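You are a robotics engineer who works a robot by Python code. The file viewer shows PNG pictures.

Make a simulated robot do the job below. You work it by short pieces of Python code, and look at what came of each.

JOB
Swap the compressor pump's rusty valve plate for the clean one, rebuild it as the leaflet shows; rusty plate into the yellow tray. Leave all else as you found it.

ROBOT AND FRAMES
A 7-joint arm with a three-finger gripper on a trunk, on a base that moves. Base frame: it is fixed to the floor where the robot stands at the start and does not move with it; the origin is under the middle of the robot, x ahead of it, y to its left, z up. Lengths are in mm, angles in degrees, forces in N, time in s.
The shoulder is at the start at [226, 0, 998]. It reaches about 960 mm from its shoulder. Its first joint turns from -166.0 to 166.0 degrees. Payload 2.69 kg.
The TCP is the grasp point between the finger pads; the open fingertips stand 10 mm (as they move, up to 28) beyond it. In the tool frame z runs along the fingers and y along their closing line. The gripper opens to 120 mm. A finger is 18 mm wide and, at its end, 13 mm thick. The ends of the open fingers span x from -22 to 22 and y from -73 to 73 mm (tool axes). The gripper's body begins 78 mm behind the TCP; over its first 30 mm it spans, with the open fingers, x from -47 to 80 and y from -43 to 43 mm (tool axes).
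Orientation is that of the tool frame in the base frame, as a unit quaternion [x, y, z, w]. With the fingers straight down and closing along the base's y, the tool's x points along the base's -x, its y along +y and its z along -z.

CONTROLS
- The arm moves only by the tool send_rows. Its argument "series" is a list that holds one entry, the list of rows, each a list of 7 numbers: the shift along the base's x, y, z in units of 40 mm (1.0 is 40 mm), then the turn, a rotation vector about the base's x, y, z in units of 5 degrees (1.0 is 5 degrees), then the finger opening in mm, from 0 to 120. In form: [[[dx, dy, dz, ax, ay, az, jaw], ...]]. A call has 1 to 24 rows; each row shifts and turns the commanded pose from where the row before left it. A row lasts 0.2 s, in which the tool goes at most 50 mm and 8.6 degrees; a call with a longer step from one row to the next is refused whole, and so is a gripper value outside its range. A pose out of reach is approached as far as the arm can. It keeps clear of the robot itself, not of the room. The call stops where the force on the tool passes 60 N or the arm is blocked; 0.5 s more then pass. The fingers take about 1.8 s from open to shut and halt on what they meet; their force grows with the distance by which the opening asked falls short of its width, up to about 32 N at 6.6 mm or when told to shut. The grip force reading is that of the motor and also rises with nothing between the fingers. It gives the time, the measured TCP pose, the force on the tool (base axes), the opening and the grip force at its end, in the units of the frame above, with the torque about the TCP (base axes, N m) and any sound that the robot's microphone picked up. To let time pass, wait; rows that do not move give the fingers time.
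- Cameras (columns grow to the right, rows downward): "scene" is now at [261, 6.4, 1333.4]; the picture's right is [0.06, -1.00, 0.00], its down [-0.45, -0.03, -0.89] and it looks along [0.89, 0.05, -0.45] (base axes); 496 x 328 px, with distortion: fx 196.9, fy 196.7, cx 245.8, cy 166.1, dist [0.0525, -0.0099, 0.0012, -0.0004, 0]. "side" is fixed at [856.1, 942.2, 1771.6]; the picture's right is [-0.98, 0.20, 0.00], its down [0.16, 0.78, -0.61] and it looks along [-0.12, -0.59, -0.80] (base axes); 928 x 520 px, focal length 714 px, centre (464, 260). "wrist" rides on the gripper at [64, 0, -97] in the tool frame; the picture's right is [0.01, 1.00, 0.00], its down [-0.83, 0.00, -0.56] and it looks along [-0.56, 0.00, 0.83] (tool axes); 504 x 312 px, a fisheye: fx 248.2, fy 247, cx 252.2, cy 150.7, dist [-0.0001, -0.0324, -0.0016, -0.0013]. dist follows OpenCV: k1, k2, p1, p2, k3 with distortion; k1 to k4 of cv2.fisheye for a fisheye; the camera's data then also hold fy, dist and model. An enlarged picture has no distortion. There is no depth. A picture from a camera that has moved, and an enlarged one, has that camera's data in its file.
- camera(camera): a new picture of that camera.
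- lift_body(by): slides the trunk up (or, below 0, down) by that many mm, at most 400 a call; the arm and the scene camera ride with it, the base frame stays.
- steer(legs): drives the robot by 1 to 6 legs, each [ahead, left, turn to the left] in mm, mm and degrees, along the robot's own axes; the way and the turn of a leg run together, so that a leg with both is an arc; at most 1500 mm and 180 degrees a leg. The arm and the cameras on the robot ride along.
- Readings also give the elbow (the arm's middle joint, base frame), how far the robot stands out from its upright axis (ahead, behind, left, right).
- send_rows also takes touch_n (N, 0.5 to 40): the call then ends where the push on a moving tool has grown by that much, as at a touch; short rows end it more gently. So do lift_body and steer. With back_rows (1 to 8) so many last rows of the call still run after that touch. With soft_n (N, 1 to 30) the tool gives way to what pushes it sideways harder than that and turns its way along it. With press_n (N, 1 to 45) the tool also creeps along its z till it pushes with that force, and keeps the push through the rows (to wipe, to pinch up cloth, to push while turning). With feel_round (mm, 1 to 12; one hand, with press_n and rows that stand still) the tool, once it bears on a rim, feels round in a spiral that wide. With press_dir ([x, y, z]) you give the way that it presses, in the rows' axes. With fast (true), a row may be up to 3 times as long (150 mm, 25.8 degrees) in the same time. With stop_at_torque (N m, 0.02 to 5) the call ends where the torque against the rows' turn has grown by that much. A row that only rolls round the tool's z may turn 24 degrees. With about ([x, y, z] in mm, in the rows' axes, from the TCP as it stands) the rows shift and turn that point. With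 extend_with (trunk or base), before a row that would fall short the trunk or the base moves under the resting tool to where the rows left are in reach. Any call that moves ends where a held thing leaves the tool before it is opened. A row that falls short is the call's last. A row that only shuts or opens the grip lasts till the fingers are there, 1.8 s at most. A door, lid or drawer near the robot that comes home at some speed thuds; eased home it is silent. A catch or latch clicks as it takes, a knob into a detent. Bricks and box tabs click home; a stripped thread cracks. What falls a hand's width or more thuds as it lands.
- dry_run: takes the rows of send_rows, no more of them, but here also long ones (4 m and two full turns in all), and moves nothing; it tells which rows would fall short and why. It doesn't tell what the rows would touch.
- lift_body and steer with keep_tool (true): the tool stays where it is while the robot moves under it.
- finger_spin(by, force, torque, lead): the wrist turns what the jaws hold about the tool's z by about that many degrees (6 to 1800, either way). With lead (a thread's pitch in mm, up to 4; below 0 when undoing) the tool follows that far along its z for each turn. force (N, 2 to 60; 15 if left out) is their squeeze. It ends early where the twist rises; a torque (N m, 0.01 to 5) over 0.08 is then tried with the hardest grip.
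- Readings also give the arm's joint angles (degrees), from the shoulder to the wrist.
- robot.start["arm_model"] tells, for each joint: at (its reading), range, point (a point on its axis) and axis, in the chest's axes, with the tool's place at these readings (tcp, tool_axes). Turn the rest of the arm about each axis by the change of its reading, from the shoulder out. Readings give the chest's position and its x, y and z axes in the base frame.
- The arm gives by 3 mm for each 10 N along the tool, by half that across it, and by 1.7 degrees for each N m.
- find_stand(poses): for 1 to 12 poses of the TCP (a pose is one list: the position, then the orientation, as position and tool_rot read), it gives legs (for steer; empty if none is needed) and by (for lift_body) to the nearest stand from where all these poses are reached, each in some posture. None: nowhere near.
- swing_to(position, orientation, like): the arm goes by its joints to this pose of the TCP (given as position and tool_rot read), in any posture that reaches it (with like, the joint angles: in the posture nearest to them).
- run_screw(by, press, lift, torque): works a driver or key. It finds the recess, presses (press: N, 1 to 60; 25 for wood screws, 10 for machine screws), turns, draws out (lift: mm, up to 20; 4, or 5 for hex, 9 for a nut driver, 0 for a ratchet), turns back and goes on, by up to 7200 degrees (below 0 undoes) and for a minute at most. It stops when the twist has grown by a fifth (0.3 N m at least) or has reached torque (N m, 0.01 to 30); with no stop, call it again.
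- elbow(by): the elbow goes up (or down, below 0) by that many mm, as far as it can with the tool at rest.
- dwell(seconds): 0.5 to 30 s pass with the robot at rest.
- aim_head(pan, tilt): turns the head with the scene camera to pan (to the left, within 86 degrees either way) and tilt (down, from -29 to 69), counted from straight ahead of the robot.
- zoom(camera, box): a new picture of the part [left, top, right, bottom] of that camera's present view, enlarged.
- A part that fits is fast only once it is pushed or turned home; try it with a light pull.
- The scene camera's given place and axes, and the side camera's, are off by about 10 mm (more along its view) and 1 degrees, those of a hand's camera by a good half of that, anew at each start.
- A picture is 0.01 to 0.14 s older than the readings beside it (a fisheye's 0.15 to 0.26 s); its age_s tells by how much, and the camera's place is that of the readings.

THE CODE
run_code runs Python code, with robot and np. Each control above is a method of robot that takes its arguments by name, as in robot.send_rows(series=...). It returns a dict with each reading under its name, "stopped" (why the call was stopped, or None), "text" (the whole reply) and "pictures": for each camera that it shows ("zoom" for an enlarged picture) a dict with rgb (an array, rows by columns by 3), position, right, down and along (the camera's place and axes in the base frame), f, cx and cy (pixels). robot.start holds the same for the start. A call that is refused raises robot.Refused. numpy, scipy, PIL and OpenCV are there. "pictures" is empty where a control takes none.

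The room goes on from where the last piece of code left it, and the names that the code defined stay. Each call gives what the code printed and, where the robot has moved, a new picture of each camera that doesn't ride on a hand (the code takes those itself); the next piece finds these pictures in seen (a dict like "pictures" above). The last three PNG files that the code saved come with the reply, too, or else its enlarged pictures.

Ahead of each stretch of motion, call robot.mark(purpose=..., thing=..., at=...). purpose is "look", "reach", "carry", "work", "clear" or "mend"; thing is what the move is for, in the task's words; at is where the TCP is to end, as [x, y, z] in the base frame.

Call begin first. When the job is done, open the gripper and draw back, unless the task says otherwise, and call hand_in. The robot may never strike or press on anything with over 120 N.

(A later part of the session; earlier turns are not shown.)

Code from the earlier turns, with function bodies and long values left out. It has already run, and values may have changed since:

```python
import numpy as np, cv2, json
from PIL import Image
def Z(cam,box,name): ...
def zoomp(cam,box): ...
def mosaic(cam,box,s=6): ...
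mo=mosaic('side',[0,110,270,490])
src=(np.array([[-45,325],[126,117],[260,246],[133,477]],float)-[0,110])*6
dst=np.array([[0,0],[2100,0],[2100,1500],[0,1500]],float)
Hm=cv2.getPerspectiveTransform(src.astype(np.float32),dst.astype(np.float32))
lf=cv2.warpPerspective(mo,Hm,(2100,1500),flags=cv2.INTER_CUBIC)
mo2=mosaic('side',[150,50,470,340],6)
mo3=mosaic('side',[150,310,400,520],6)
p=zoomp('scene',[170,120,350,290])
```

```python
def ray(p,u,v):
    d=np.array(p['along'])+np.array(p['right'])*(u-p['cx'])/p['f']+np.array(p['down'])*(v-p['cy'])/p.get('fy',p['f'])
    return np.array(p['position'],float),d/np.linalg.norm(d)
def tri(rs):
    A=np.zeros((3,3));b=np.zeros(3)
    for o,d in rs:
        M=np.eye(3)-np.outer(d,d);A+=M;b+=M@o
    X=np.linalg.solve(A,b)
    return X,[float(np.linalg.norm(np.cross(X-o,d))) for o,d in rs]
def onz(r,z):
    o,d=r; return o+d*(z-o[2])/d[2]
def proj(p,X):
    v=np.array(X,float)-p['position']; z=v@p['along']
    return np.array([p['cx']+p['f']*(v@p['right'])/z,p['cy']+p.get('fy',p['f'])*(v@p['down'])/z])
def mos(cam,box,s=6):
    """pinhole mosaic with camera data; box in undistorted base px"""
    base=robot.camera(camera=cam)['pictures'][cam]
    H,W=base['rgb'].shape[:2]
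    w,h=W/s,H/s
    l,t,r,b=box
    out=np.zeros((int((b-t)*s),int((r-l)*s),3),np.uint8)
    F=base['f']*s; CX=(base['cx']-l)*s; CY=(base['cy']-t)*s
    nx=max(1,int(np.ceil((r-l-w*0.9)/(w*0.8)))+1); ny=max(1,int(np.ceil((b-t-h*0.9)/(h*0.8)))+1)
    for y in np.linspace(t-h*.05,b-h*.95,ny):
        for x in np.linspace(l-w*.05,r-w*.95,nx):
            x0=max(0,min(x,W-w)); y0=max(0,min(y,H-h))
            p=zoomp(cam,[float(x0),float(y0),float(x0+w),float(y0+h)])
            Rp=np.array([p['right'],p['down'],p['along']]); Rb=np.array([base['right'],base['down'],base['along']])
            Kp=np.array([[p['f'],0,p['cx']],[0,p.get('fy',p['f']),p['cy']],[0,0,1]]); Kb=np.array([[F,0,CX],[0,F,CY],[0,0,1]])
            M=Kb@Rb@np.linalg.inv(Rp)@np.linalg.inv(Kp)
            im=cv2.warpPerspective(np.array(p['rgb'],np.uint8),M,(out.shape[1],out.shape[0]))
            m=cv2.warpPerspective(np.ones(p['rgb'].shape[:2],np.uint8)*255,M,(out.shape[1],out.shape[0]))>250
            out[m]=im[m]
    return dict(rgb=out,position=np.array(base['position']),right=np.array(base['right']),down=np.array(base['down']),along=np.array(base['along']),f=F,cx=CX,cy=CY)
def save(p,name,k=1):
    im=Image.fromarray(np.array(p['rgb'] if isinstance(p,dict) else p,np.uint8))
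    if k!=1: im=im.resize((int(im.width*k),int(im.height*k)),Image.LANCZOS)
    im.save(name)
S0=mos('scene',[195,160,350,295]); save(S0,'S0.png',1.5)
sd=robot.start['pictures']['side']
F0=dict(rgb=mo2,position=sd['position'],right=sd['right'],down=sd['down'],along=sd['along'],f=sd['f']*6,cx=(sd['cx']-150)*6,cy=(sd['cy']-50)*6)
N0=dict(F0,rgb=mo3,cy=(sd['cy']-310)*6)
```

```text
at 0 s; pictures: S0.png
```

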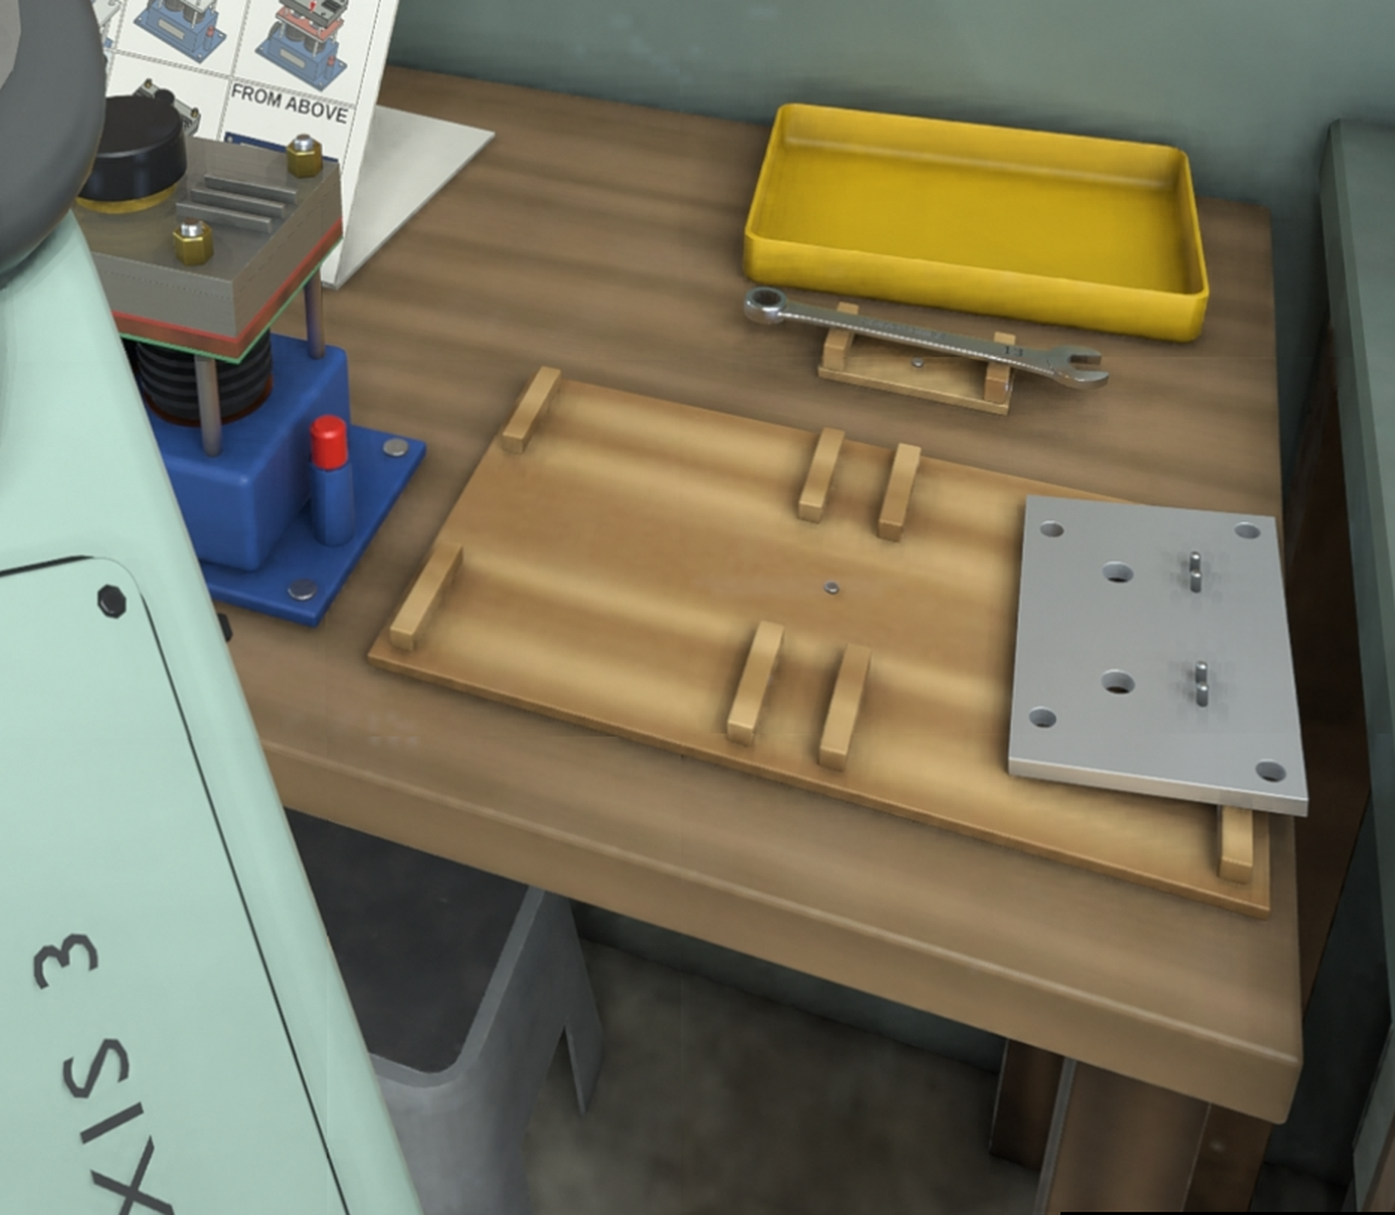

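```python
np.set_printoptions(precision=1,suppress=True,linewidth=160)
pairs={
'stud_rearR':((303,140),(1056,686)),
'stud_frontR':((191,226),(1329,748)),
'head_FR':((232,281),(1394,733)),
'boardscrew':((831,587),(1345,537)),
'plate c1':((1028,495),(1162,358)),
'plate c2':((1274,517),(1211,147)),
'plate c3':((1307,800),(1645,171)),
'plate c4':((1009,759),(1611,386)),
'port1':((1117,572),(1310,284)),
'port2':((1117,681),(1491,294)),
'ring':((765,298),(765,580)),
'wscrew':((918,362),(851,466)),
'basebolt FR':((302,588),(1454,1028)),
'board FL':((368,655),(1551,948)),
'board FR':((1269,905),(1731,245)),
'table FR':((1301,1058),(1876,258)),
'table BR':((1268,207),(368,116)),
}
P0={}
for k,(a,b) in pairs.items():
    X,e=tri([ray(S0,a[0]/1.5,a[1]/1.5),ray(F0,*b)]); P0[k]=X
    print(k,X,np.round(e,1))
```

```text
stud_rearR [912.  111.1 966. ] [0.7 0.7]
stud_frontR [844.2 145.8 964.2] [0.6 0.6]
head_FR [826.9 128.1 949.8] [0.5 0.5]
boardscrew [ 827.6 -112.2  804. ] [4. 4.]
plate c1 [ 877.8 -202.   813.6] [5.1 5.1]
plate c2 [ 850.6 -293.4  828.4] [6.6 6.6]
plate c3 [ 705.6 -254.6  826.5] [7.7 7.7]
plate c4 [ 732.6 -162.4  811.3] [6.3 6.3]
port1 [ 825.1 -224.6  818.9] [5.9 5.9]
port2 [ 765.8 -208.6  818.4] [6.4 6.4]
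ring [1009.3 -101.8  825.9] [1.7 1.7]
wscrew [ 983.2 -174.2  807.2] [3.6 3.6]
basebolt FR [819.8 105.9 801.9] [0.6 0.6]
board FL [787.1  75.5 797.8] [1.7 1.7]
board FR [ 679.7 -237.1  804.6] [8.3 8.3]
table FR [ 630.1 -231.4  796. ] [9.1 9.1]
table BR [1142.9 -396.1  805.9] [4.6 4.6]
at 0 s; pictures: none, as the robot has not moved
```

```python
w0=robot.camera(camera='wrist')['pictures']['wrist']; save(w0,'w0.png',2)
G0=mos('side',[800,40,928,220]); save(G0,'g0.png')
th=np.radians(-18.8); Wd=np.array([np.cos(th),np.sin(th),0]); Ud=np.array([-np.sin(th),np.cos(th),0])
def uw(X): return np.array([X@Ud,X@Wd,X[2]])
for k,(u,v,z) in dict(peg1=(1123,618,812),peg2=(1070,812,812),peg3=(1013,1018,812),peg4=(952,1236,812),blk1=(843,575,810),blk2=(781,767,810),blk3=(716,972,810),blk4=(647,1187,810),long1=(436,780,810),long2=(320,1090,810),tube=(1123,281,835),c1=(553,86,801),c2=(1362,188,801)).items():
    X=onz(ray(N0,u,v),z); print(k,X,uw(X))
for k,(u,v,z) in dict(t1=(305,132,828),t2=(748,148,828),t3=(598,604,828),t4=(105,585,828),h1=(874,1130,950),h2=(1261,1174,950),h3=(1394,733,950),s1=(917,1061,965),s2=(1232,1061,965),s3=(1329,748,965),s4=(1056,686,965),cap=(1128,843,985)).items():
    X=onz(ray(F0,u,v),z); print(k,X,uw(X))
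for k,X in P0.items(): print(k,uw(X))
```

```text
peg1 [948.1 462.2 812. ] [743.1 748.6 812. ]
peg2 [964.8 509.1 812. ] [792.9 749.2 812. ]
peg3 [981.6 556.1 812. ] [842.8 750.  812. ]
peg4 [998.5 602.8 812. ] [892.4 751.  812. ]
blk1 [1014.3  436.4  810. ] [740.  819.6 810. ]
blk2 [1031.3  483.6  810. ] [790.1 820.4 810. ]
blk3 [1048.1  531.1  810. ] [840.5 821.  810. ]
blk4 [1064.8  577.9  810. ] [890.2 821.8 810. ]
long1 [1111.5  470.9  810. ] [803.9 900.5 810. ]
long2 [1136.8  541.3  810. ] [878.7 901.8 810. ]
tube [937.7 382.8 835. ] [664.5 764.3 835. ]
c1 [1084.3  273.3  801. ] [608.2 938.4 801. ]
c2 [876.7 346.9 801. ] [610.9 718.2 801. ]
t1 [1155.5 -353.2  828. ] [  38.  1207.6  828. ]
t2 [1005.2 -314.3  828. ] [  26.4 1052.9  828. ]
t3 [1059.9  -96.6  828. ] [ 250.1 1034.5  828. ]
t4 [1211.9 -135.6  828. ] [ 262.2 1191.   828. ]
h1 [969.9 239.  950. ] [538.8 841.2 950. ]
h2 [877.8 271.5 950. ] [539.9 743.4 950. ]
h3 [826.7 128.9 950. ] [388.4 741.  950. ]
s1 [956.3 231.9 965. ] [527.7 830.5 965. ]
s2 [880.5 247.  965. ] [517.6 753.9 965. ]
s3 [844.5 145.8 965. ] [410.2 752.5 965. ]
s4 [912.4 109.2 965. ] [397.4 828.5 965. ]
cap [897.8 188.4 985. ] [467.7 789.2 985. ]
stud_rearR [399.  827.6 966. ]
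stud_frontR [410.1 752.2 964.2]
head_FR [387.8 741.5 949.8]
boardscrew [160.5 819.6 804. ]
plate c1 [ 91.7 896.  813.6]
plate c2 [ -3.6 899.7 828.4]
plate c3 [-13.6 750.  826.5]
plate c4 [ 82.3 745.8 811.3]
port1 [ 53.2 853.4 818.9]
port2 [ 49.3 792.2 818.4]
ring [228.9 988.3 825.9]
wscrew [152.  986.9 807.2]
basebolt FR [364.5 741.9 801.9]
board FL [325.1 720.8 797.8]
board FR [ -5.4 719.9 804.6]
table FR [-16.  671.1 796. ]
table BR [  -6.6 1209.6  805.9]
at 0 s; pictures: w0.png, g0.png
```

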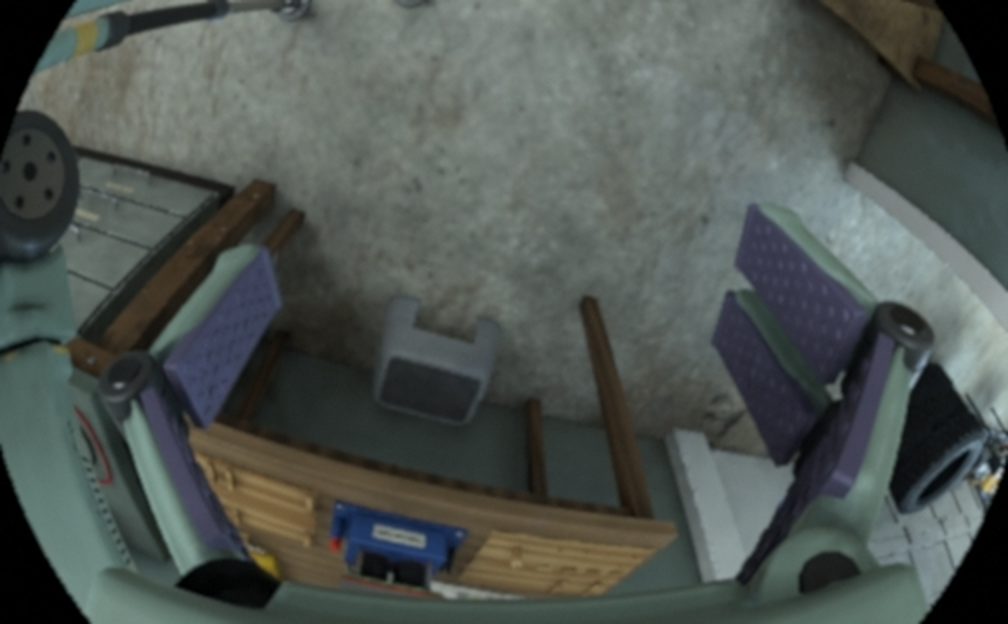

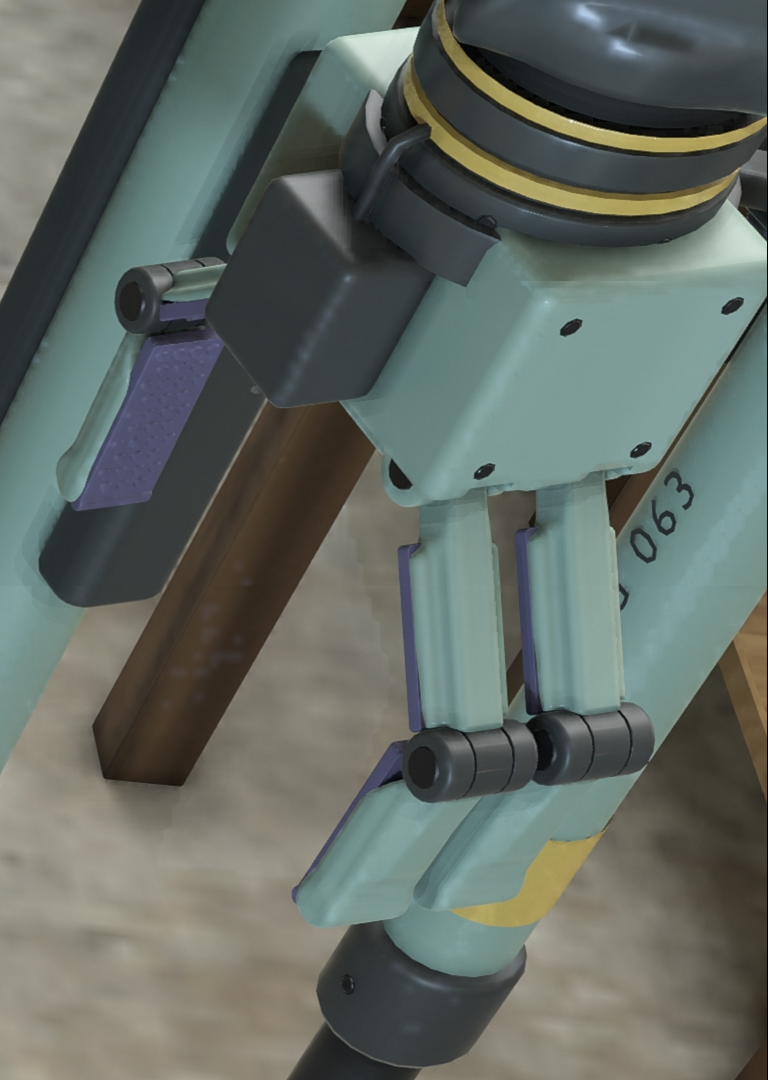

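```python
from scipy.spatial.transform import Rotation as Rot
def B(u,w,z): return u*Ud+w*Wd+np.array([0,0,z])
R0=Rot.from_quat([0,1,0,0])
def RY(yaw): return Rot.from_euler('z',np.degrees(th)+yaw,degrees=True)*R0
ST=dict(robot.start)
def show(r):
    global ST
    ST=r
    R=Rot.from_quat(r['tool_rot']); e=(R*RY(0).inv())
    yaw=e.as_euler('zyx',degrees=True)[0]; z=R.as_matrix()[:,2]
    print('t%.1f'%r['time_s'],'uwz',np.round(uw(np.array(r['position'])),2).tolist(),'yaw %.2f tilt(u,w) %.2f %.2f'%(yaw,np.degrees(z@Ud),np.degrees(z@Wd)),'F',np.round(uw(np.array(r['wrist_force'])),1).tolist(),'T',r['torque'],'g',r['grip_width'],r['grip_force'],'J',np.round(r['joint angles']).tolist(),'STOP:',r['stopped'])
    ex=[l for l in r['text'].split('\n') if not l.startswith(('time_s','position','tool_rot','wrist_force','torque:','grip_width','grip_force','joint angles','elbow','trunk travel','robot x','stands out','chest','head pan'))]
    if ex: print('   ',' | '.join(ex))
    return r
print(onz(ray(F0,659,1183),800), uw(onz(ray(F0,659,1183),800)))
robot.mark(purpose='reach',thing='compressor pump',at=[686,528,1105])
r=show(robot.steer(legs=[[312,327,-19.0]]))
print(r['text'])
r=show(robot.aim_head(pan=14,tilt=55))
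```

```text
[1052.8  118.3  800. ] [451.3 958.5 800. ]
t3.2 uwz [715.59, 488.45, 1105.6] yaw -0.65 tilt(u,w) 0.00 0.00 F [-0.3, -0.3, 0.2] T [0.01, -0.02, 0.0] g 120.0 0.0 J [-22.0, 122.0, -56.0, 106.0, -48.0, 108.0, -36.0] STOP: None
time_s: 3.2
position: [693.0, 520.0, 1105.6]
tool_rot: [0.169, 0.986, 0.0, 0.0]
wrist_force: [-0.4, -0.2, 0.2]
torque: [0.01, -0.02, 0.0]
grip_width: 120.0
grip_force: 0.0
joint angles: [-21.9, 122.4, -56.3, 105.5, -47.5, 107.9, -35.6]
elbow: [865.4, 229.7, 1208.4]
trunk travel left (down, up): [-575.0, 38.0]
robot x, y, heading: [359.7, 262.1, -19.3]
stands out: [561.0, 306.0, 434.0, 306.0]
chest position: [479.2, 221.5, 998.4]
chest axes: [[0.943, -0.3328, 0.0002], [0.3328, 0.943, 0.0], [-0.0001, 0.0001, 1.0]]
head pan, tilt: [3.5, 26.5]
t4.6 uwz [715.84, 488.89, 1105.6] yaw -0.65 tilt(u,w) 0.00 0.00 F [-0.3, -0.5, -0.7] T [0.02, 0.01, 0.02] g 120.0 0.0 J [-22.0, 122.0, -56.0, 106.0, -48.0, 108.0, -36.0] STOP: None
at 5 s; pictures: scene, side
```

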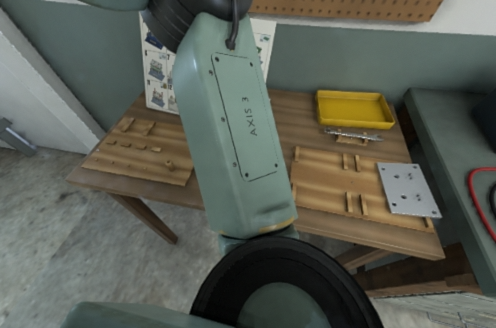

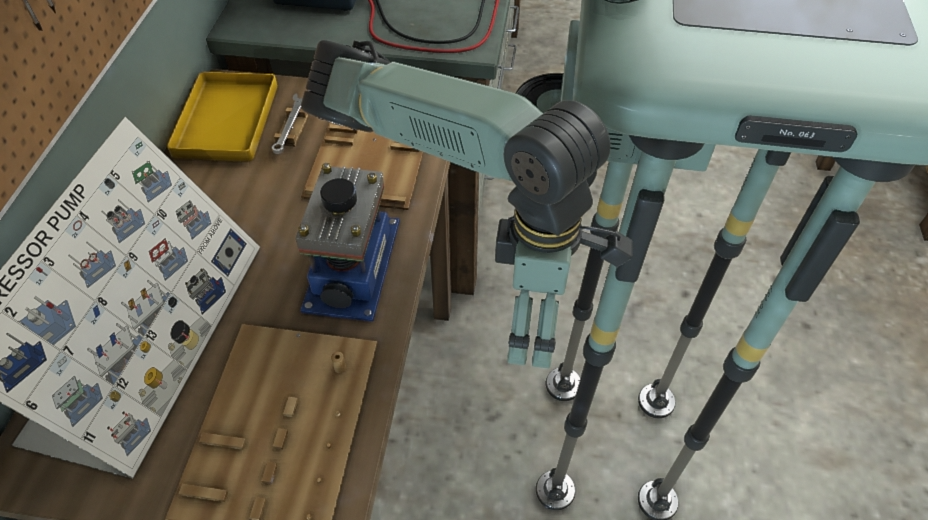

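```python
def fish_proj(p,X):
    v=np.array(X,float)-p['position']; c=np.array([v@p['right'],v@p['down'],v@p['along']])
    r=np.hypot(c[0],c[1]); t=np.arctan2(r,c[2]); k=p['dist']
    td=t*(1+k[0]*t**2+k[1]*t**4+k[2]*t**6+k[3]*t**8)
    return np.array([p['cx']+p['f']*td*c[0]/r,p['cy']+p['fy']*td*c[1]/r])
p=zoomp('wrist',[70,110,160,220]); print({k:(np.round(v,4).tolist() if k!='rgb' else v.shape) for k,v in p.items() if k!='model'}); save(p,'a.png',2)
pL=p
p=zoomp('wrist',[345,95,445,240]); print({k:(np.round(v,4).tolist() if k!='rgb' else v.shape) for k,v in p.items() if k!='model'}); save(p,'b.png',2)
pR=p
w1=robot.camera(camera='wrist'); print(w1['text']); print({k:(np.round(v,4).tolist() if k!='rgb' else v.shape) for k,v in w1['pictures']['wrist'].items() if k!='model'})
print(robot.zoom(camera='wrist',box=[200,100,284,152]).keys())
G1=mos('side',[490,220,640,380]); save(G1,'g1.png')
```

```text
{'position': [632.6, 540.8, 1203.0], 'right': [0.3278, 0.9448, -0.001], 'down': [0.7853, -0.2719, 0.5561], 'along': [0.5251, -0.183, -0.8311], 'f': 878.3, 'cx': 842.8, 'cy': 182.9, 'age_s': 0.234, 'rgb': (504, 504, 3)}
{'position': [632.6, 540.8, 1203.0], 'right': [0.3278, 0.9448, -0.001], 'down': [0.7853, -0.2719, 0.5561], 'along': [0.5251, -0.183, -0.8311], 'f': 626.3, 'cx': -210.9, 'cy': 187.6, 'age_s': 0.234, 'rgb': (504, 504, 3)}
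taken
{'position': [632.6, 540.8, 1203.0], 'right': [0.3278, 0.9448, -0.001], 'down': [0.7853, -0.2719, 0.5561], 'along': [0.5251, -0.183, -0.8311], 'f': 248.2, 'cx': 252.2, 'cy': 150.7, 'fy': 247.0, 'dist': [-0.0001, -0.0324, -0.0016, -0.0013], 'age_s': 0.234, 'rgb': (312, 504, 3)}
dict_keys(['stopped', 'text', '5.85 times; it has an f, cx and cy of its own', 'pictures'])
at 5 s; pictures: a.png, b.png, g1.png
```

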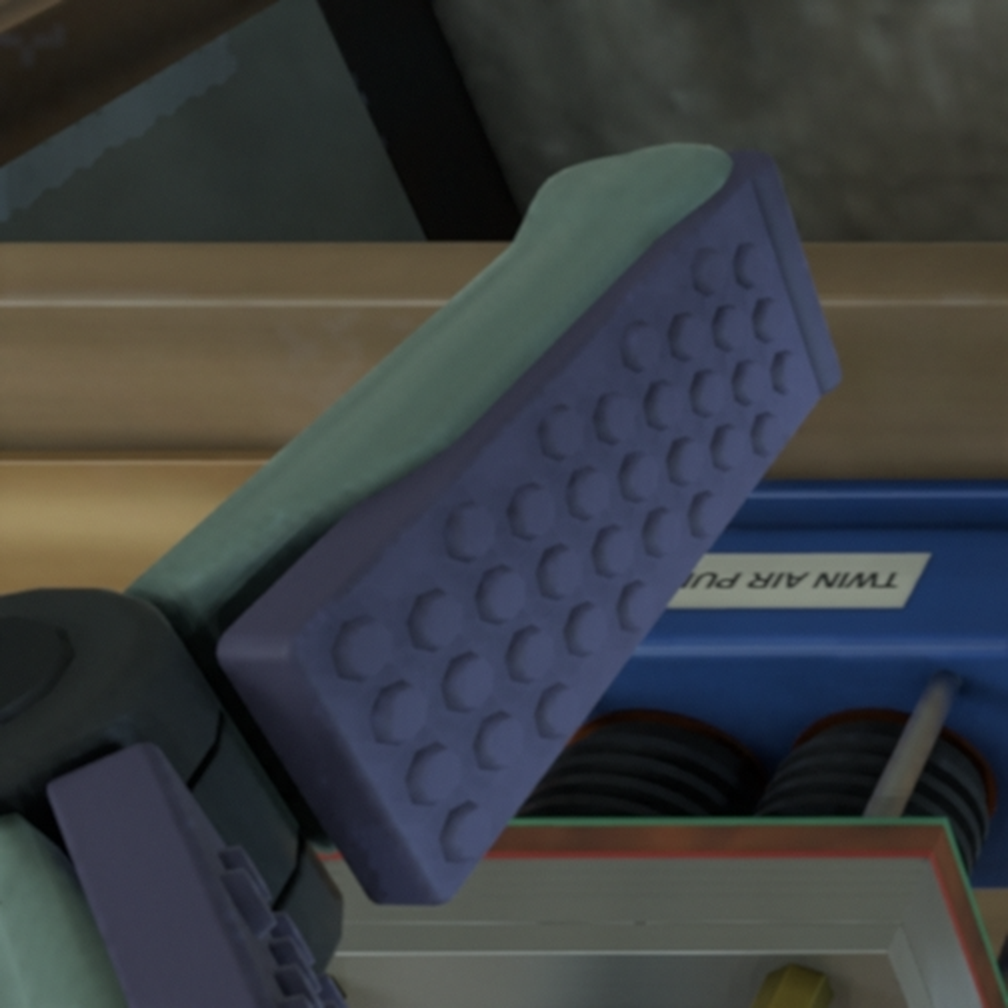

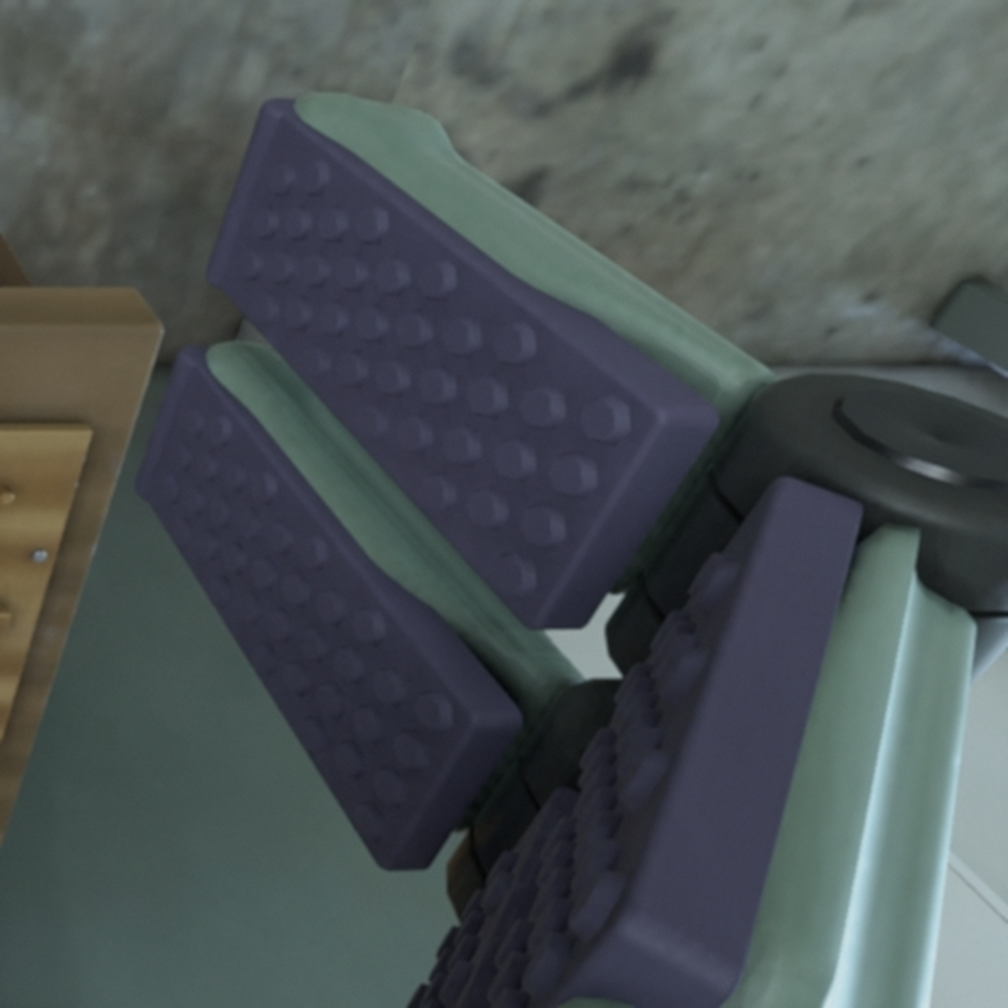

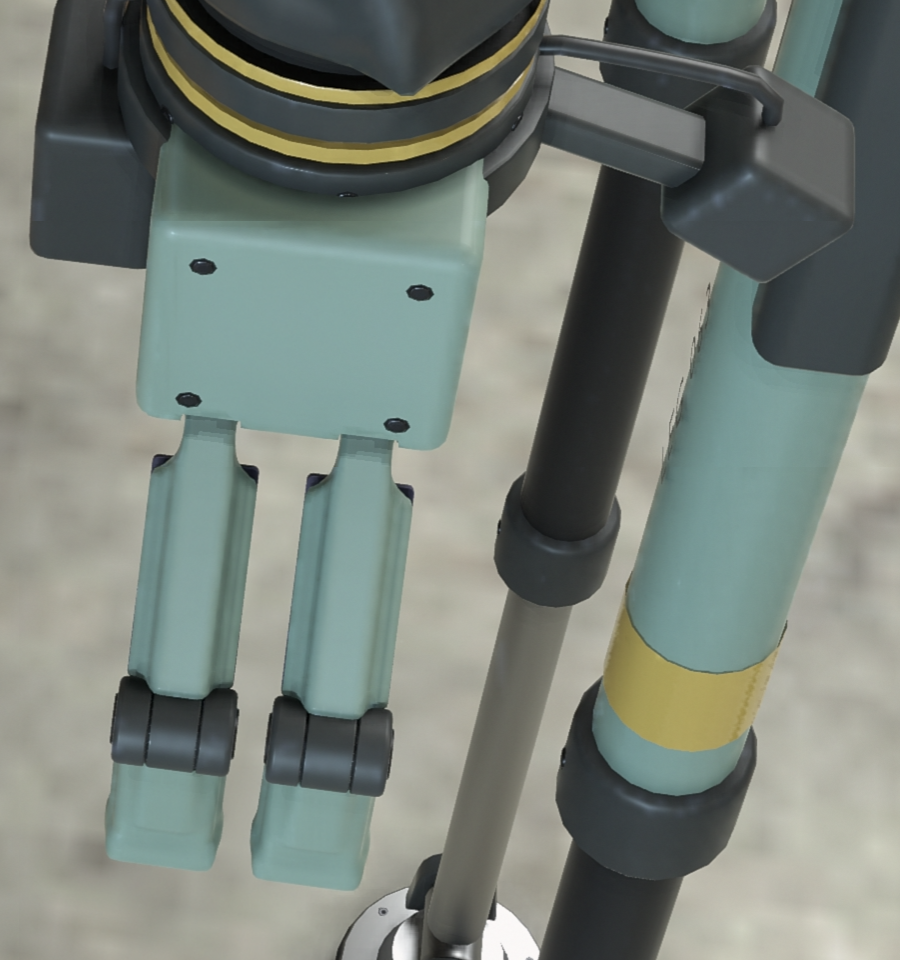

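```python
from scipy.optimize import least_squares
Rt=Rot.from_quat(ST['tool_rot']).as_matrix(); pt=np.array(ST['position'])
wp=w1['pictures']['wrist']
print(np.round(Rt.T@(wp['position']-pt),2).tolist(),[np.round(Rt.T@wp[k],4).tolist() for k in('right','down','along')])
s0=robot.start; Rt0=Rot.from_quat(s0['tool_rot']).as_matrix(); wp0=s0['pictures']['wrist']
print(np.round(Rt0.T@(wp0['position']-s0['position']),2).tolist(),[np.round(Rt0.T@wp0[k],4).tolist() for k in('right','down','along')])
Cn=np.array([Rt.T@wp[k] for k in('right','down','along')]).T  # cam->tool
cn=Rt.T@(wp['position']-pt)
obs=[(pL,(775,160),9,-60,0),(pL,(842,380),-9,-60,0),(pL,(293,652),9,-60,1),(pL,(446,902),-9,-60,1),
(pR,(268,102),22,60,0),(pR,(207,278),4,60,0),(pR,(660,412),22,60,1),(pR,(535,627),4,60,1),
(pR,(182,350),-4,60,0),(pR,(136,490),-22,60,0),(pR,(470,716),-4,60,1),(pR,(385,868),-22,60,1)]
for p,(u,v),x,y,k in obs:
    d=Cn@np.array([(u/2-p['cx'])/p['f'],(v/2-p['cy'])/p['f'],1]); X=cn+d*(y-cn[1])/d[1]; print(x,y,k,X)
def res(q):
    C=Rot.from_rotvec(q[:3]).as_matrix()@Cn; c=cn+q[3:6]; o=[]
    for p,(u,v),x,y,k in obs:
        xc={9:0,-9:0,22:13,4:13,-4:-13,-22:-13}[x]
        X=np.array([xc+(x-xc)*q[7],y,10-q[6]*k]); a=C.T@(X-c)
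        o+=[p['cx']+p['f']*a[0]/a[2]-u/2,p['cy']+p['f']*a[1]/a[2]-v/2]
    return np.r_[o,q[:3]/0.01,q[3:6]/5]
s=least_squares(res,[0,0,0,0,0,0,40,1]); print(np.round(np.degrees(s.x[:3]),2).tolist(),np.round(s.x[3:],2).tolist(),s.fun)
```

```text
[64.32, -0.76, -97.4] [[0.0055, 1.0, 0.001], [-0.831, 0.0051, -0.5561], [-0.5561, 0.0023, 0.8311]]
[63.5, -0.4, -97.9] [[0.0061, 1.0, 0.0024], [-0.8314, 0.0064, -0.5556], [-0.5556, 0.0013, 0.8314]]
9 -60 0 [ 11.4 -60.    5.3]
-9 -60 0 [ -5.8 -60.    5. ]
9 -60 1 [ 12.1 -60.  -41.9]
-9 -60 1 [ -4.4 -60.  -41.6]
22 60 0 [23.4 60.   7.5]
4 60 0 [ 5.4 60.   8.1]
22 60 1 [ 23.9  60.  -40.2]
4 60 1 [  7.4  60.  -40.4]
-4 60 0 [-3.  60.   8.3]
-22 60 0 [-21.1  60.    8.4]
-4 60 1 [ -1.8  60.  -39.6]
-22 60 1 [-18.1  60.  -40. ]
[-0.53, 0.82, -0.24] [-3.95, -0.56, 2.85, 47.15, 0.93] [-2.4  0.  -3.4 -3.   4.1 -2.1  0.4  3.5 -1.9 -0.3  1.3 -3.6 -0.9 -3.4 -2.  -1.3  0.6  1.6  2.1 -1.3  1.5  4.2 -0.8  5.5 -0.9  1.4 -0.4 -0.8 -0.1  0.6]
at 5 s; pictures: none, as the robot has not moved
```

```python
CT=np.array([[0.0058,1.0,0.0017],[-0.8312,0.0057,-0.5559],[-0.5559,0.0018,0.8313]]).T
U_,_,V_=np.linalg.svd(CT); CT=U_@V_
cT=np.array([64.0,-0.5,-97.5])
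def campose():
    p=robot.camera(camera='wrist')['pictures']['wrist']
    C=np.array([p['right'],p['down'],p['along']]).T
    R=Rot.from_matrix(C@CT.T); return np.array(p['position'])-R.apply(cT),R
CMD=dict(p=None,R=None,j=120.)
CMD['p'],CMD['R']=campose()
def mkrows(wps,step=40,astep=7.5,smooth=True):
    p,R,j=CMD['p'].copy(),CMD['R'],CMD['j']; D=[];J=[]
    for w in wps:
        P=B(*w[0]) if w[0] is not None else p
        Rn=R if len(w)<2 or w[1] is None else (w[1] if isinstance(w[1],Rot) else RY(w[1]))
        jn=j if len(w)<3 or w[2] is None else w[2]
        st=step if len(w)<4 else w[3]
        rv=(Rn*R.inv()).as_rotvec(degrees=True)
        n=int(max(1,np.ceil(np.linalg.norm(P-p)/st-1e-6),np.ceil(np.linalg.norm(rv)/astep-1e-6)))
        for i in range(n): D.append(np.r_[(P-p)/n,rv/n]); J.append(jn)
        p,R,j=P,Rn,jn
    D=np.array(D)
    if smooth and len(D)>1:
        D=np.array([np.convolve(D[:,k],[.25,.5,.25]) for k in range(6)]).T; J=[J[0]]+J+[J[-1]]
    # fix the small non-commuting rest in the last row
    Rr=CMD['R']
    for d in D: Rr=Rot.from_rotvec(d[3:],degrees=True)*Rr
    D[-1,3:]+=(R*Rr.inv()).as_rotvec(degrees=True)
    return [[*(d[:3]/40),*(d[3:]/5),float(jj)] for d,jj in zip(D,J)],p,R,j
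LOG=[]
def send(rows,**kw):
    rows=[[float(x) for x in r] for r in rows]
    r=robot.send_rows(series=[rows],**kw)
    for x in rows:
        CMD['p']=CMD['p']+np.array(x[:3])*40; CMD['R']=Rot.from_rotvec(np.array(x[3:6])*5,degrees=True)*CMD['R']
    CMD['j']=rows[-1][6]
    show(r); cp,cR=campose()
    print('    cmd',np.round(uw(CMD['p']),2).tolist(),'cam-cmd',np.round(uw(cp-CMD['p']),2).tolist(),'rot',np.round(uw((cR*CMD['R'].inv()).as_rotvec(degrees=True)),2).tolist())
    if r['stopped'] or any(k in kw for k in('press_n','soft_n')):
        CMD['p']=cp; print('    resync')
    return r
def go(wps,step=40,astep=7.5,smooth=True,**kw):
    rows,p,R,j=mkrows(wps,step,astep,smooth)
    while rows:
        r=send(rows[:24],**kw); rows=rows[24:]
        if r['stopped']: break
    return r
def dry(wps,**k):
    rows=mkrows(wps,**k)[0]; print(len(rows),robot.dry_run(series=[[[float(x) for x in r] for r in rows[:24]]])['text'])
def mark(purpose,thing,at): robot.mark(purpose=purpose,thing=thing,at=[float(round(x,1)) for x in B(*at)])
dry([((640,690,1090),0,120),((464,791,1050),0,72)])
mark('reach','filter cover',(466,790,990))
r=go([((610,690,1090),0,120)])
w2=r['pictures'].get('wrist') or robot.camera(camera='wrist')['pictures']['wrist']; print(r['pictures'].keys()); save(w2,'w.png',2)
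```

```text
14 every row is in reach
t6.6 uwz [610.28, 691.1, 1090.3] yaw -0.09 tilt(u,w) -0.04 -0.23 F [-0.0, -0.3, 0.1] T [0.0, 0.02, -0.01] g 120.0 0.0 J [12.0, 112.0, -49.0, 112.0, -51.0, 115.0, -64.0] STOP: None
    joints allow a turn about the tool's z of: [240.0, -100.0]
    cmd [610.0, 690.0, 1090.0] cam-cmd [-0.14, 0.22, -0.46] rot [0.15, 0.01, -0.23]
dict_keys([])
at 7 s; pictures: scene, side, w.png
```

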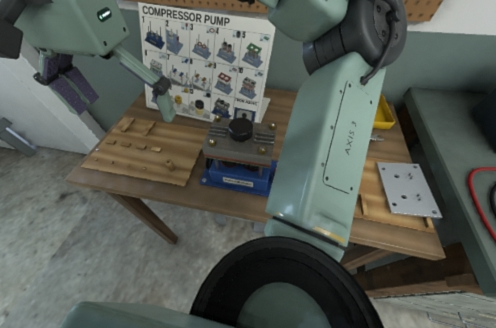

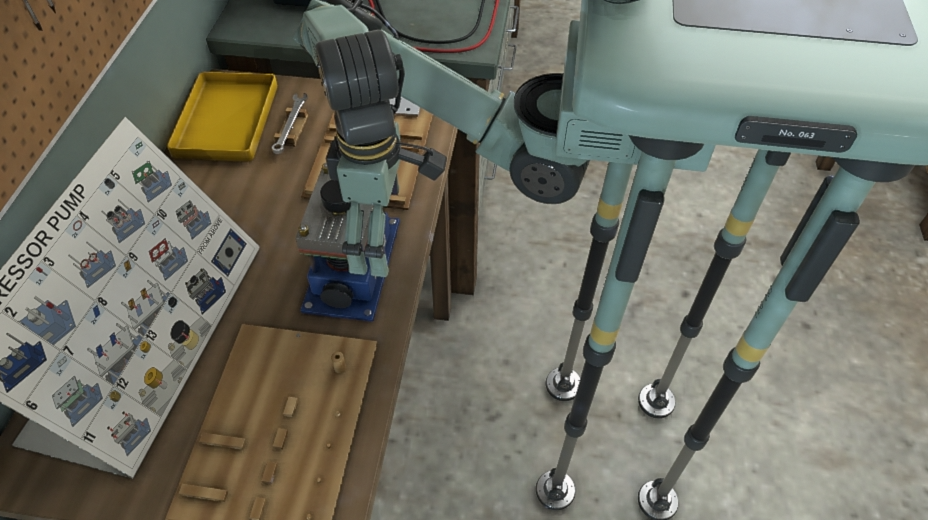

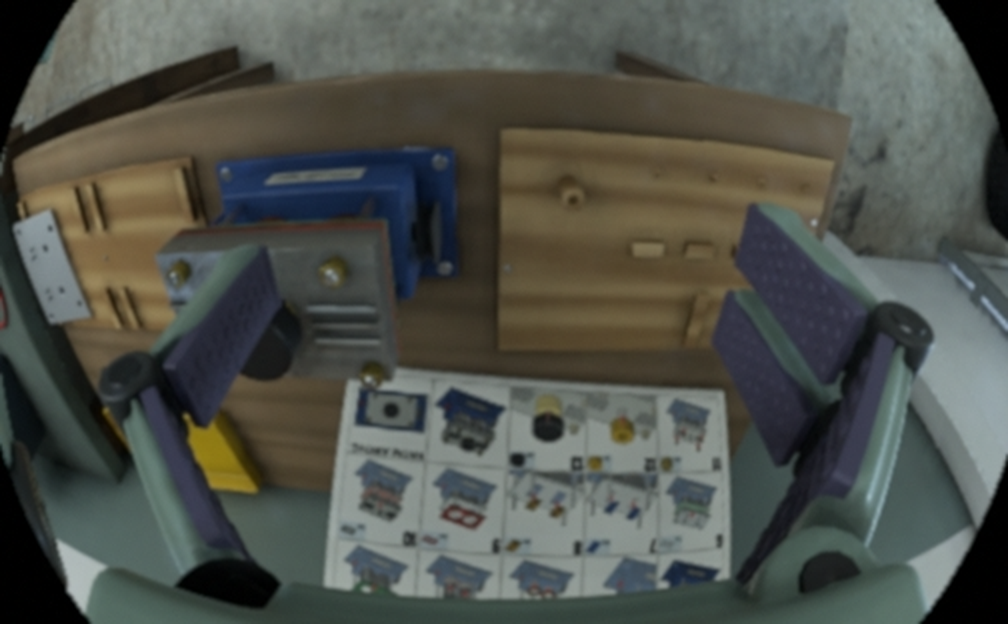

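```python
CAL=dict(wrist=np.zeros(6),side=np.zeros(6),scene=np.zeros(6))
def fix(p,cam,cal=None):
    q=CAL[cam] if cal is None else cal
    C=np.array([p['right'],p['down'],p['along']]).T
    C2=C@Rot.from_rotvec(q[:3],degrees=True).as_matrix()
    return dict(p,position=np.array(p['position'])+C@q[3:],right=C2[:,0],down=C2[:,1],along=C2[:,2])
def basepx(base,X):
    if base.get('model')=='fisheye': return fish_proj(base,X)
    v=X-base['position']; c=np.array([v@base['right'],v@base['down'],v@base['along']])
    if 'dist' in base:
        return cv2.projectPoints(c[None],np.zeros(3),np.zeros(3),np.array([[base['f'],0,base['cx']],[0,base['fy'],base['cy']],[0,0,1]]),np.array(base['dist']))[0].ravel()
    return proj(base,X)
SN={}
def snap(name,cam,u0,u1,w0,w1,z0,z1=None,s=6):
    z1=z0 if z1 is None else z1
    base=robot.camera(camera=cam)['pictures'][cam]; H,W=base['rgb'].shape[:2]
    px=np.array([basepx(base,B(u,w,z)) for u in np.linspace(u0,u1,5) for w in np.linspace(w0,w1,5) for z in (z0,z1)])
    l,t=np.maximum(px.min(0)-8,0); r,b=np.minimum(px.max(0)+8,[W,H])
    w,h=(W/s,W/s) if cam=='wrist' else (W/s,H/s)
    k=0.7 if cam=='wrist' else 0.85
    xs=np.linspace(l,r-w,int(np.ceil((r-l-w)/(w*k)))+1) if r-l>w else [(l+r-w)/2]
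    ys=np.linspace(t,b-h,int(np.ceil((b-t-h)/(h*k)))+1) if b-t>h else [(t+b-h)/2]
    tiles=[]
    for y in ys:
        for x in xs:
            x0=float(np.clip(x,0,W-w)); y0=float(np.clip(y,0,H-h))
            try: tiles.append(zoomp(cam,[x0,y0,x0+w,y0+h]))
            except robot.Refused as e: print('refused',e)
    if name in SN and np.allclose(SN[name]['base']['position'],base['position']) and cam=='wrist' and SN[name]['t']==ST['time_s']: SN[name]['tiles']+=tiles
    else: SN[name]=dict(cam=cam,tiles=tiles,base=base,t=ST['time_s'],cmd=(CMD['p'].copy(),CMD['R']))
    return SN[name]
def sample(name,X):
    S=SN[name]; out=np.zeros(X.shape[:2]+(3,),np.uint8); best=np.zeros(X.shape[:2])
    for p in S['tiles']:
        p=fix(p,S['cam']); V=X-p['position']; zz=V@p['along']
        mx=(p['cx']+p['f']*(V@p['right'])/zz-0.5).astype(np.float32); my=(p['cy']+p['f']*(V@p['down'])/zz-0.5).astype(np.float32)
        H,W=p['rgb'].shape[:2]; m=np.minimum(np.minimum(mx,W-1-mx),np.minimum(my,H-1-my))*(zz>0)
        sel=m>best
        if sel.any():
            im=cv2.remap(np.array(p['rgb'],np.uint8),mx,my,cv2.INTER_CUBIC); out[sel]=im[sel]; best[sel]=m[sel]
    return out
def ortho(name,u0,u1,w0,w1,z,k=6,grid=10,marks=(),gain=1.0,raw=False):
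    us=u1-(np.arange(int((u1-u0)*k))+.5)/k; ws=w1-(np.arange(int((w1-w0)*k))+.5)/k
    UU,WW=np.meshgrid(us,ws); ZZ=z(UU,WW) if callable(z) else np.full_like(UU,z)
    X=UU[...,None]*Ud+WW[...,None]*Wd+ZZ[...,None]*np.array([0,0,1.])
    im=sample(name,X)
    if raw: return im
    im=np.clip(im*gain,0,255).astype(np.uint8).copy()
    for u in np.arange(np.ceil(u0/grid)*grid,u1,grid):
        x=int(round((u1-u)*k)); cv2.line(im,(x,0),(x,8),(255,255,0),1); cv2.putText(im,'%d'%u,(x-13,20),0,.4,(255,255,0),1)
        for w in np.arange(np.ceil(w0/grid)*grid,w1,grid): cv2.circle(im,(x,int(round((w1-w)*k))),1,(0,255,255),-1)
    for w in np.arange(np.ceil(w0/grid)*grid,w1,grid):
        y=int(round((w1-w)*k)); cv2.line(im,(0,y),(8,y),(255,255,0),1); cv2.putText(im,'%d'%w,(10,y+4),0,.4,(255,255,0),1)
    for m in marks:
        c=(int(round((u1-m[0])*k*16-8)),int(round((w1-m[1])*k*16-8)))
        cv2.circle(im,c,int((m[2] if len(m)>2 else .3)*k*16),(255,0,255),1,cv2.LINE_AA,4)
    return im
def view(name,c,half,k=8,gain=1.0):
    """virtual pinhole picture centred on the point c (uwz); k px per mm there; returns camera dict"""
    S=SN[name]; p=fix(S['base'],S['cam']); X=B(*c); a=X-p['position']; D=np.linalg.norm(a); a/=D
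    sg=-1 if S['cam']=='wrist' else 1
    r=sg*p['right']-a*(a@(sg*p['right'])); r/=np.linalg.norm(r); d=np.cross(a,r)
    hx,hy=(half,half) if np.isscalar(half) else half
    xs=(np.arange(int(2*hx*k))+.5)/k-hx; ys=(np.arange(int(2*hy*k))+.5)/k-hy; XX,YY=np.meshgrid(xs,ys)
    im=sample(name,X+XX[...,None]*r+YY[...,None]*d)
    return dict(rgb=np.clip(im*gain,0,255).astype(np.uint8),position=p['position'],right=r,down=d,along=a,f=D*k,cx=hx*k,cy=hy*k,name=name,cal=CAL[S['cam']].copy())
def grid(ims,n):
    ims=[i['rgb'] if isinstance(i,dict) else i for i in ims]
    h=max(i.shape[0] for i in ims); w=max(i.shape[1] for i in ims)
    o=np.zeros((h*int(np.ceil(len(ims)/n)),w*n,3),np.uint8)
    for j,i in enumerate(ims): o[j//n*h:j//n*h+i.shape[0],j%n*w:j%n*w+i.shape[1]]=i
    return o
import time; t=time.time()
snap('A','wrist',380,950,700,960,800,801); snap('A','wrist',380,560,730,850,950,990)
print(len(SN['A']['tiles']),time.time()-t)
SN['side0']=dict(cam='side',tiles=[F0,N0],base=sd,t=0)
snap('sceneA','scene',360,950,700,960,800,990)
save(ortho('A',520,950,700,960,802,3,20,gain=1.3),'a.png')
save(view('sceneA',(464,790,900),(140,120),4),'b.png')
```

```text
24 14.12478494644165
at 7 s; pictures: a.png, b.png
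```

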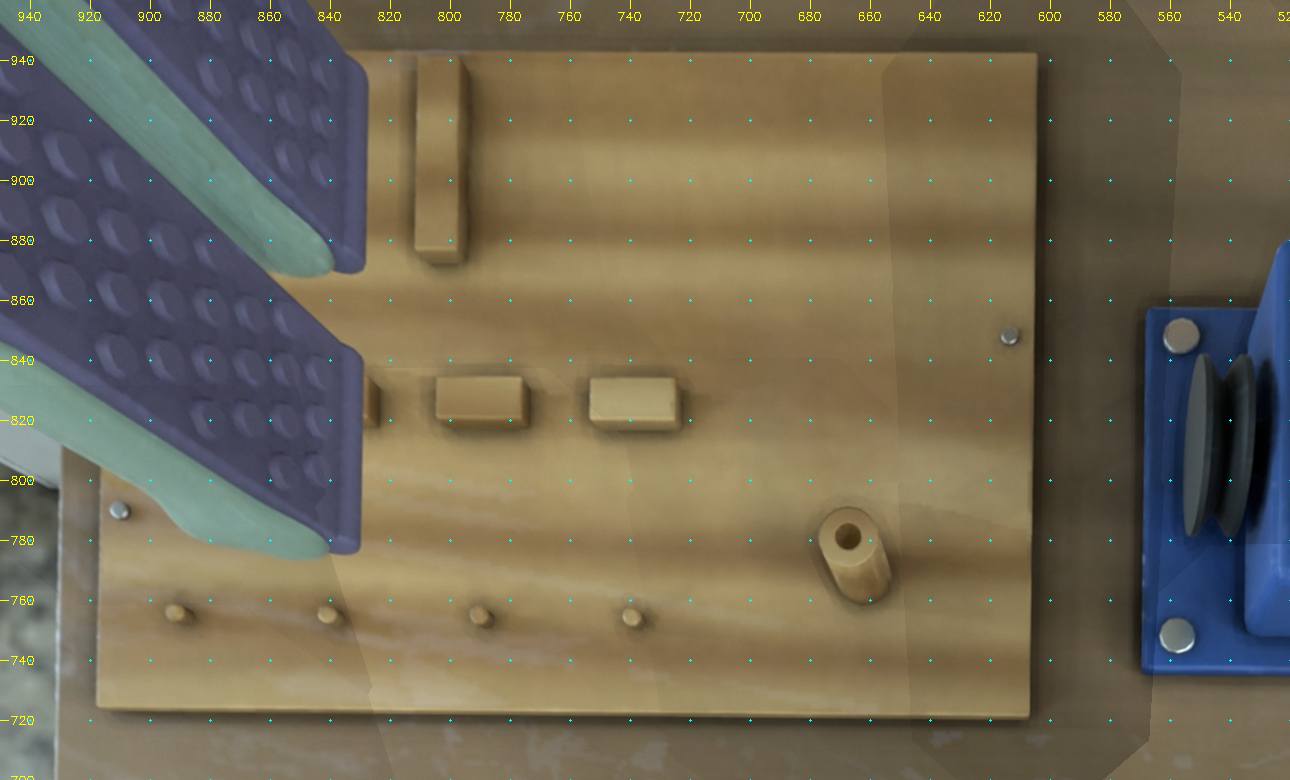

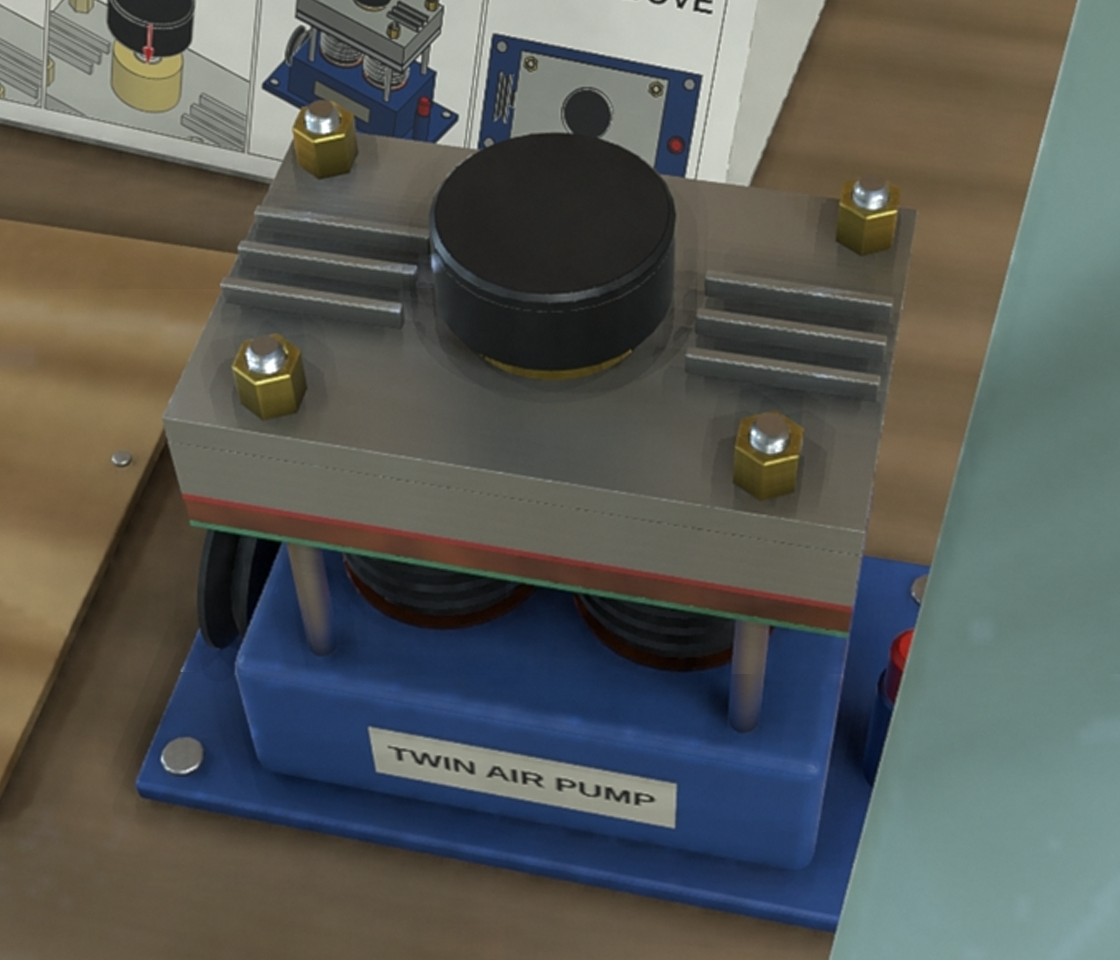

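```python
r=go([((500,775,1060),0,72),((463,792,1032),0,72)])
snap('B','wrist',380,560,730,850,950,990); snap('B','wrist',350,760,700,960,800,801); snap('B','wrist',-20,330,700,1000,800,820)
snap('sideB','side',380,560,730,850,950,1060)
save(ortho('B',380,550,730,860,965,7,10,gain=1.3),'a.png')
save(view('sideB',(464,790,990),(100,100),5),'b.png')
```

```text
t8.5 uwz [461.89, 793.27, 1032.0] yaw -0.09 tilt(u,w) -0.04 -0.23 F [0.6, -0.4, -0.6] T [-0.02, 0.01, -0.03] g 72.0 0.1 J [49.0, 111.0, -56.0, 120.0, -53.0, 106.0, -98.0] STOP: None
    joints allow a turn about the tool's z of: [280.0, -80.0]
    cmd [463.0, 792.0, 1032.0] cam-cmd [-1.23, 1.29, -0.65] rot [0.13, -0.13, -0.22]
at 9 s; pictures: scene, side, a.png, b.png
```

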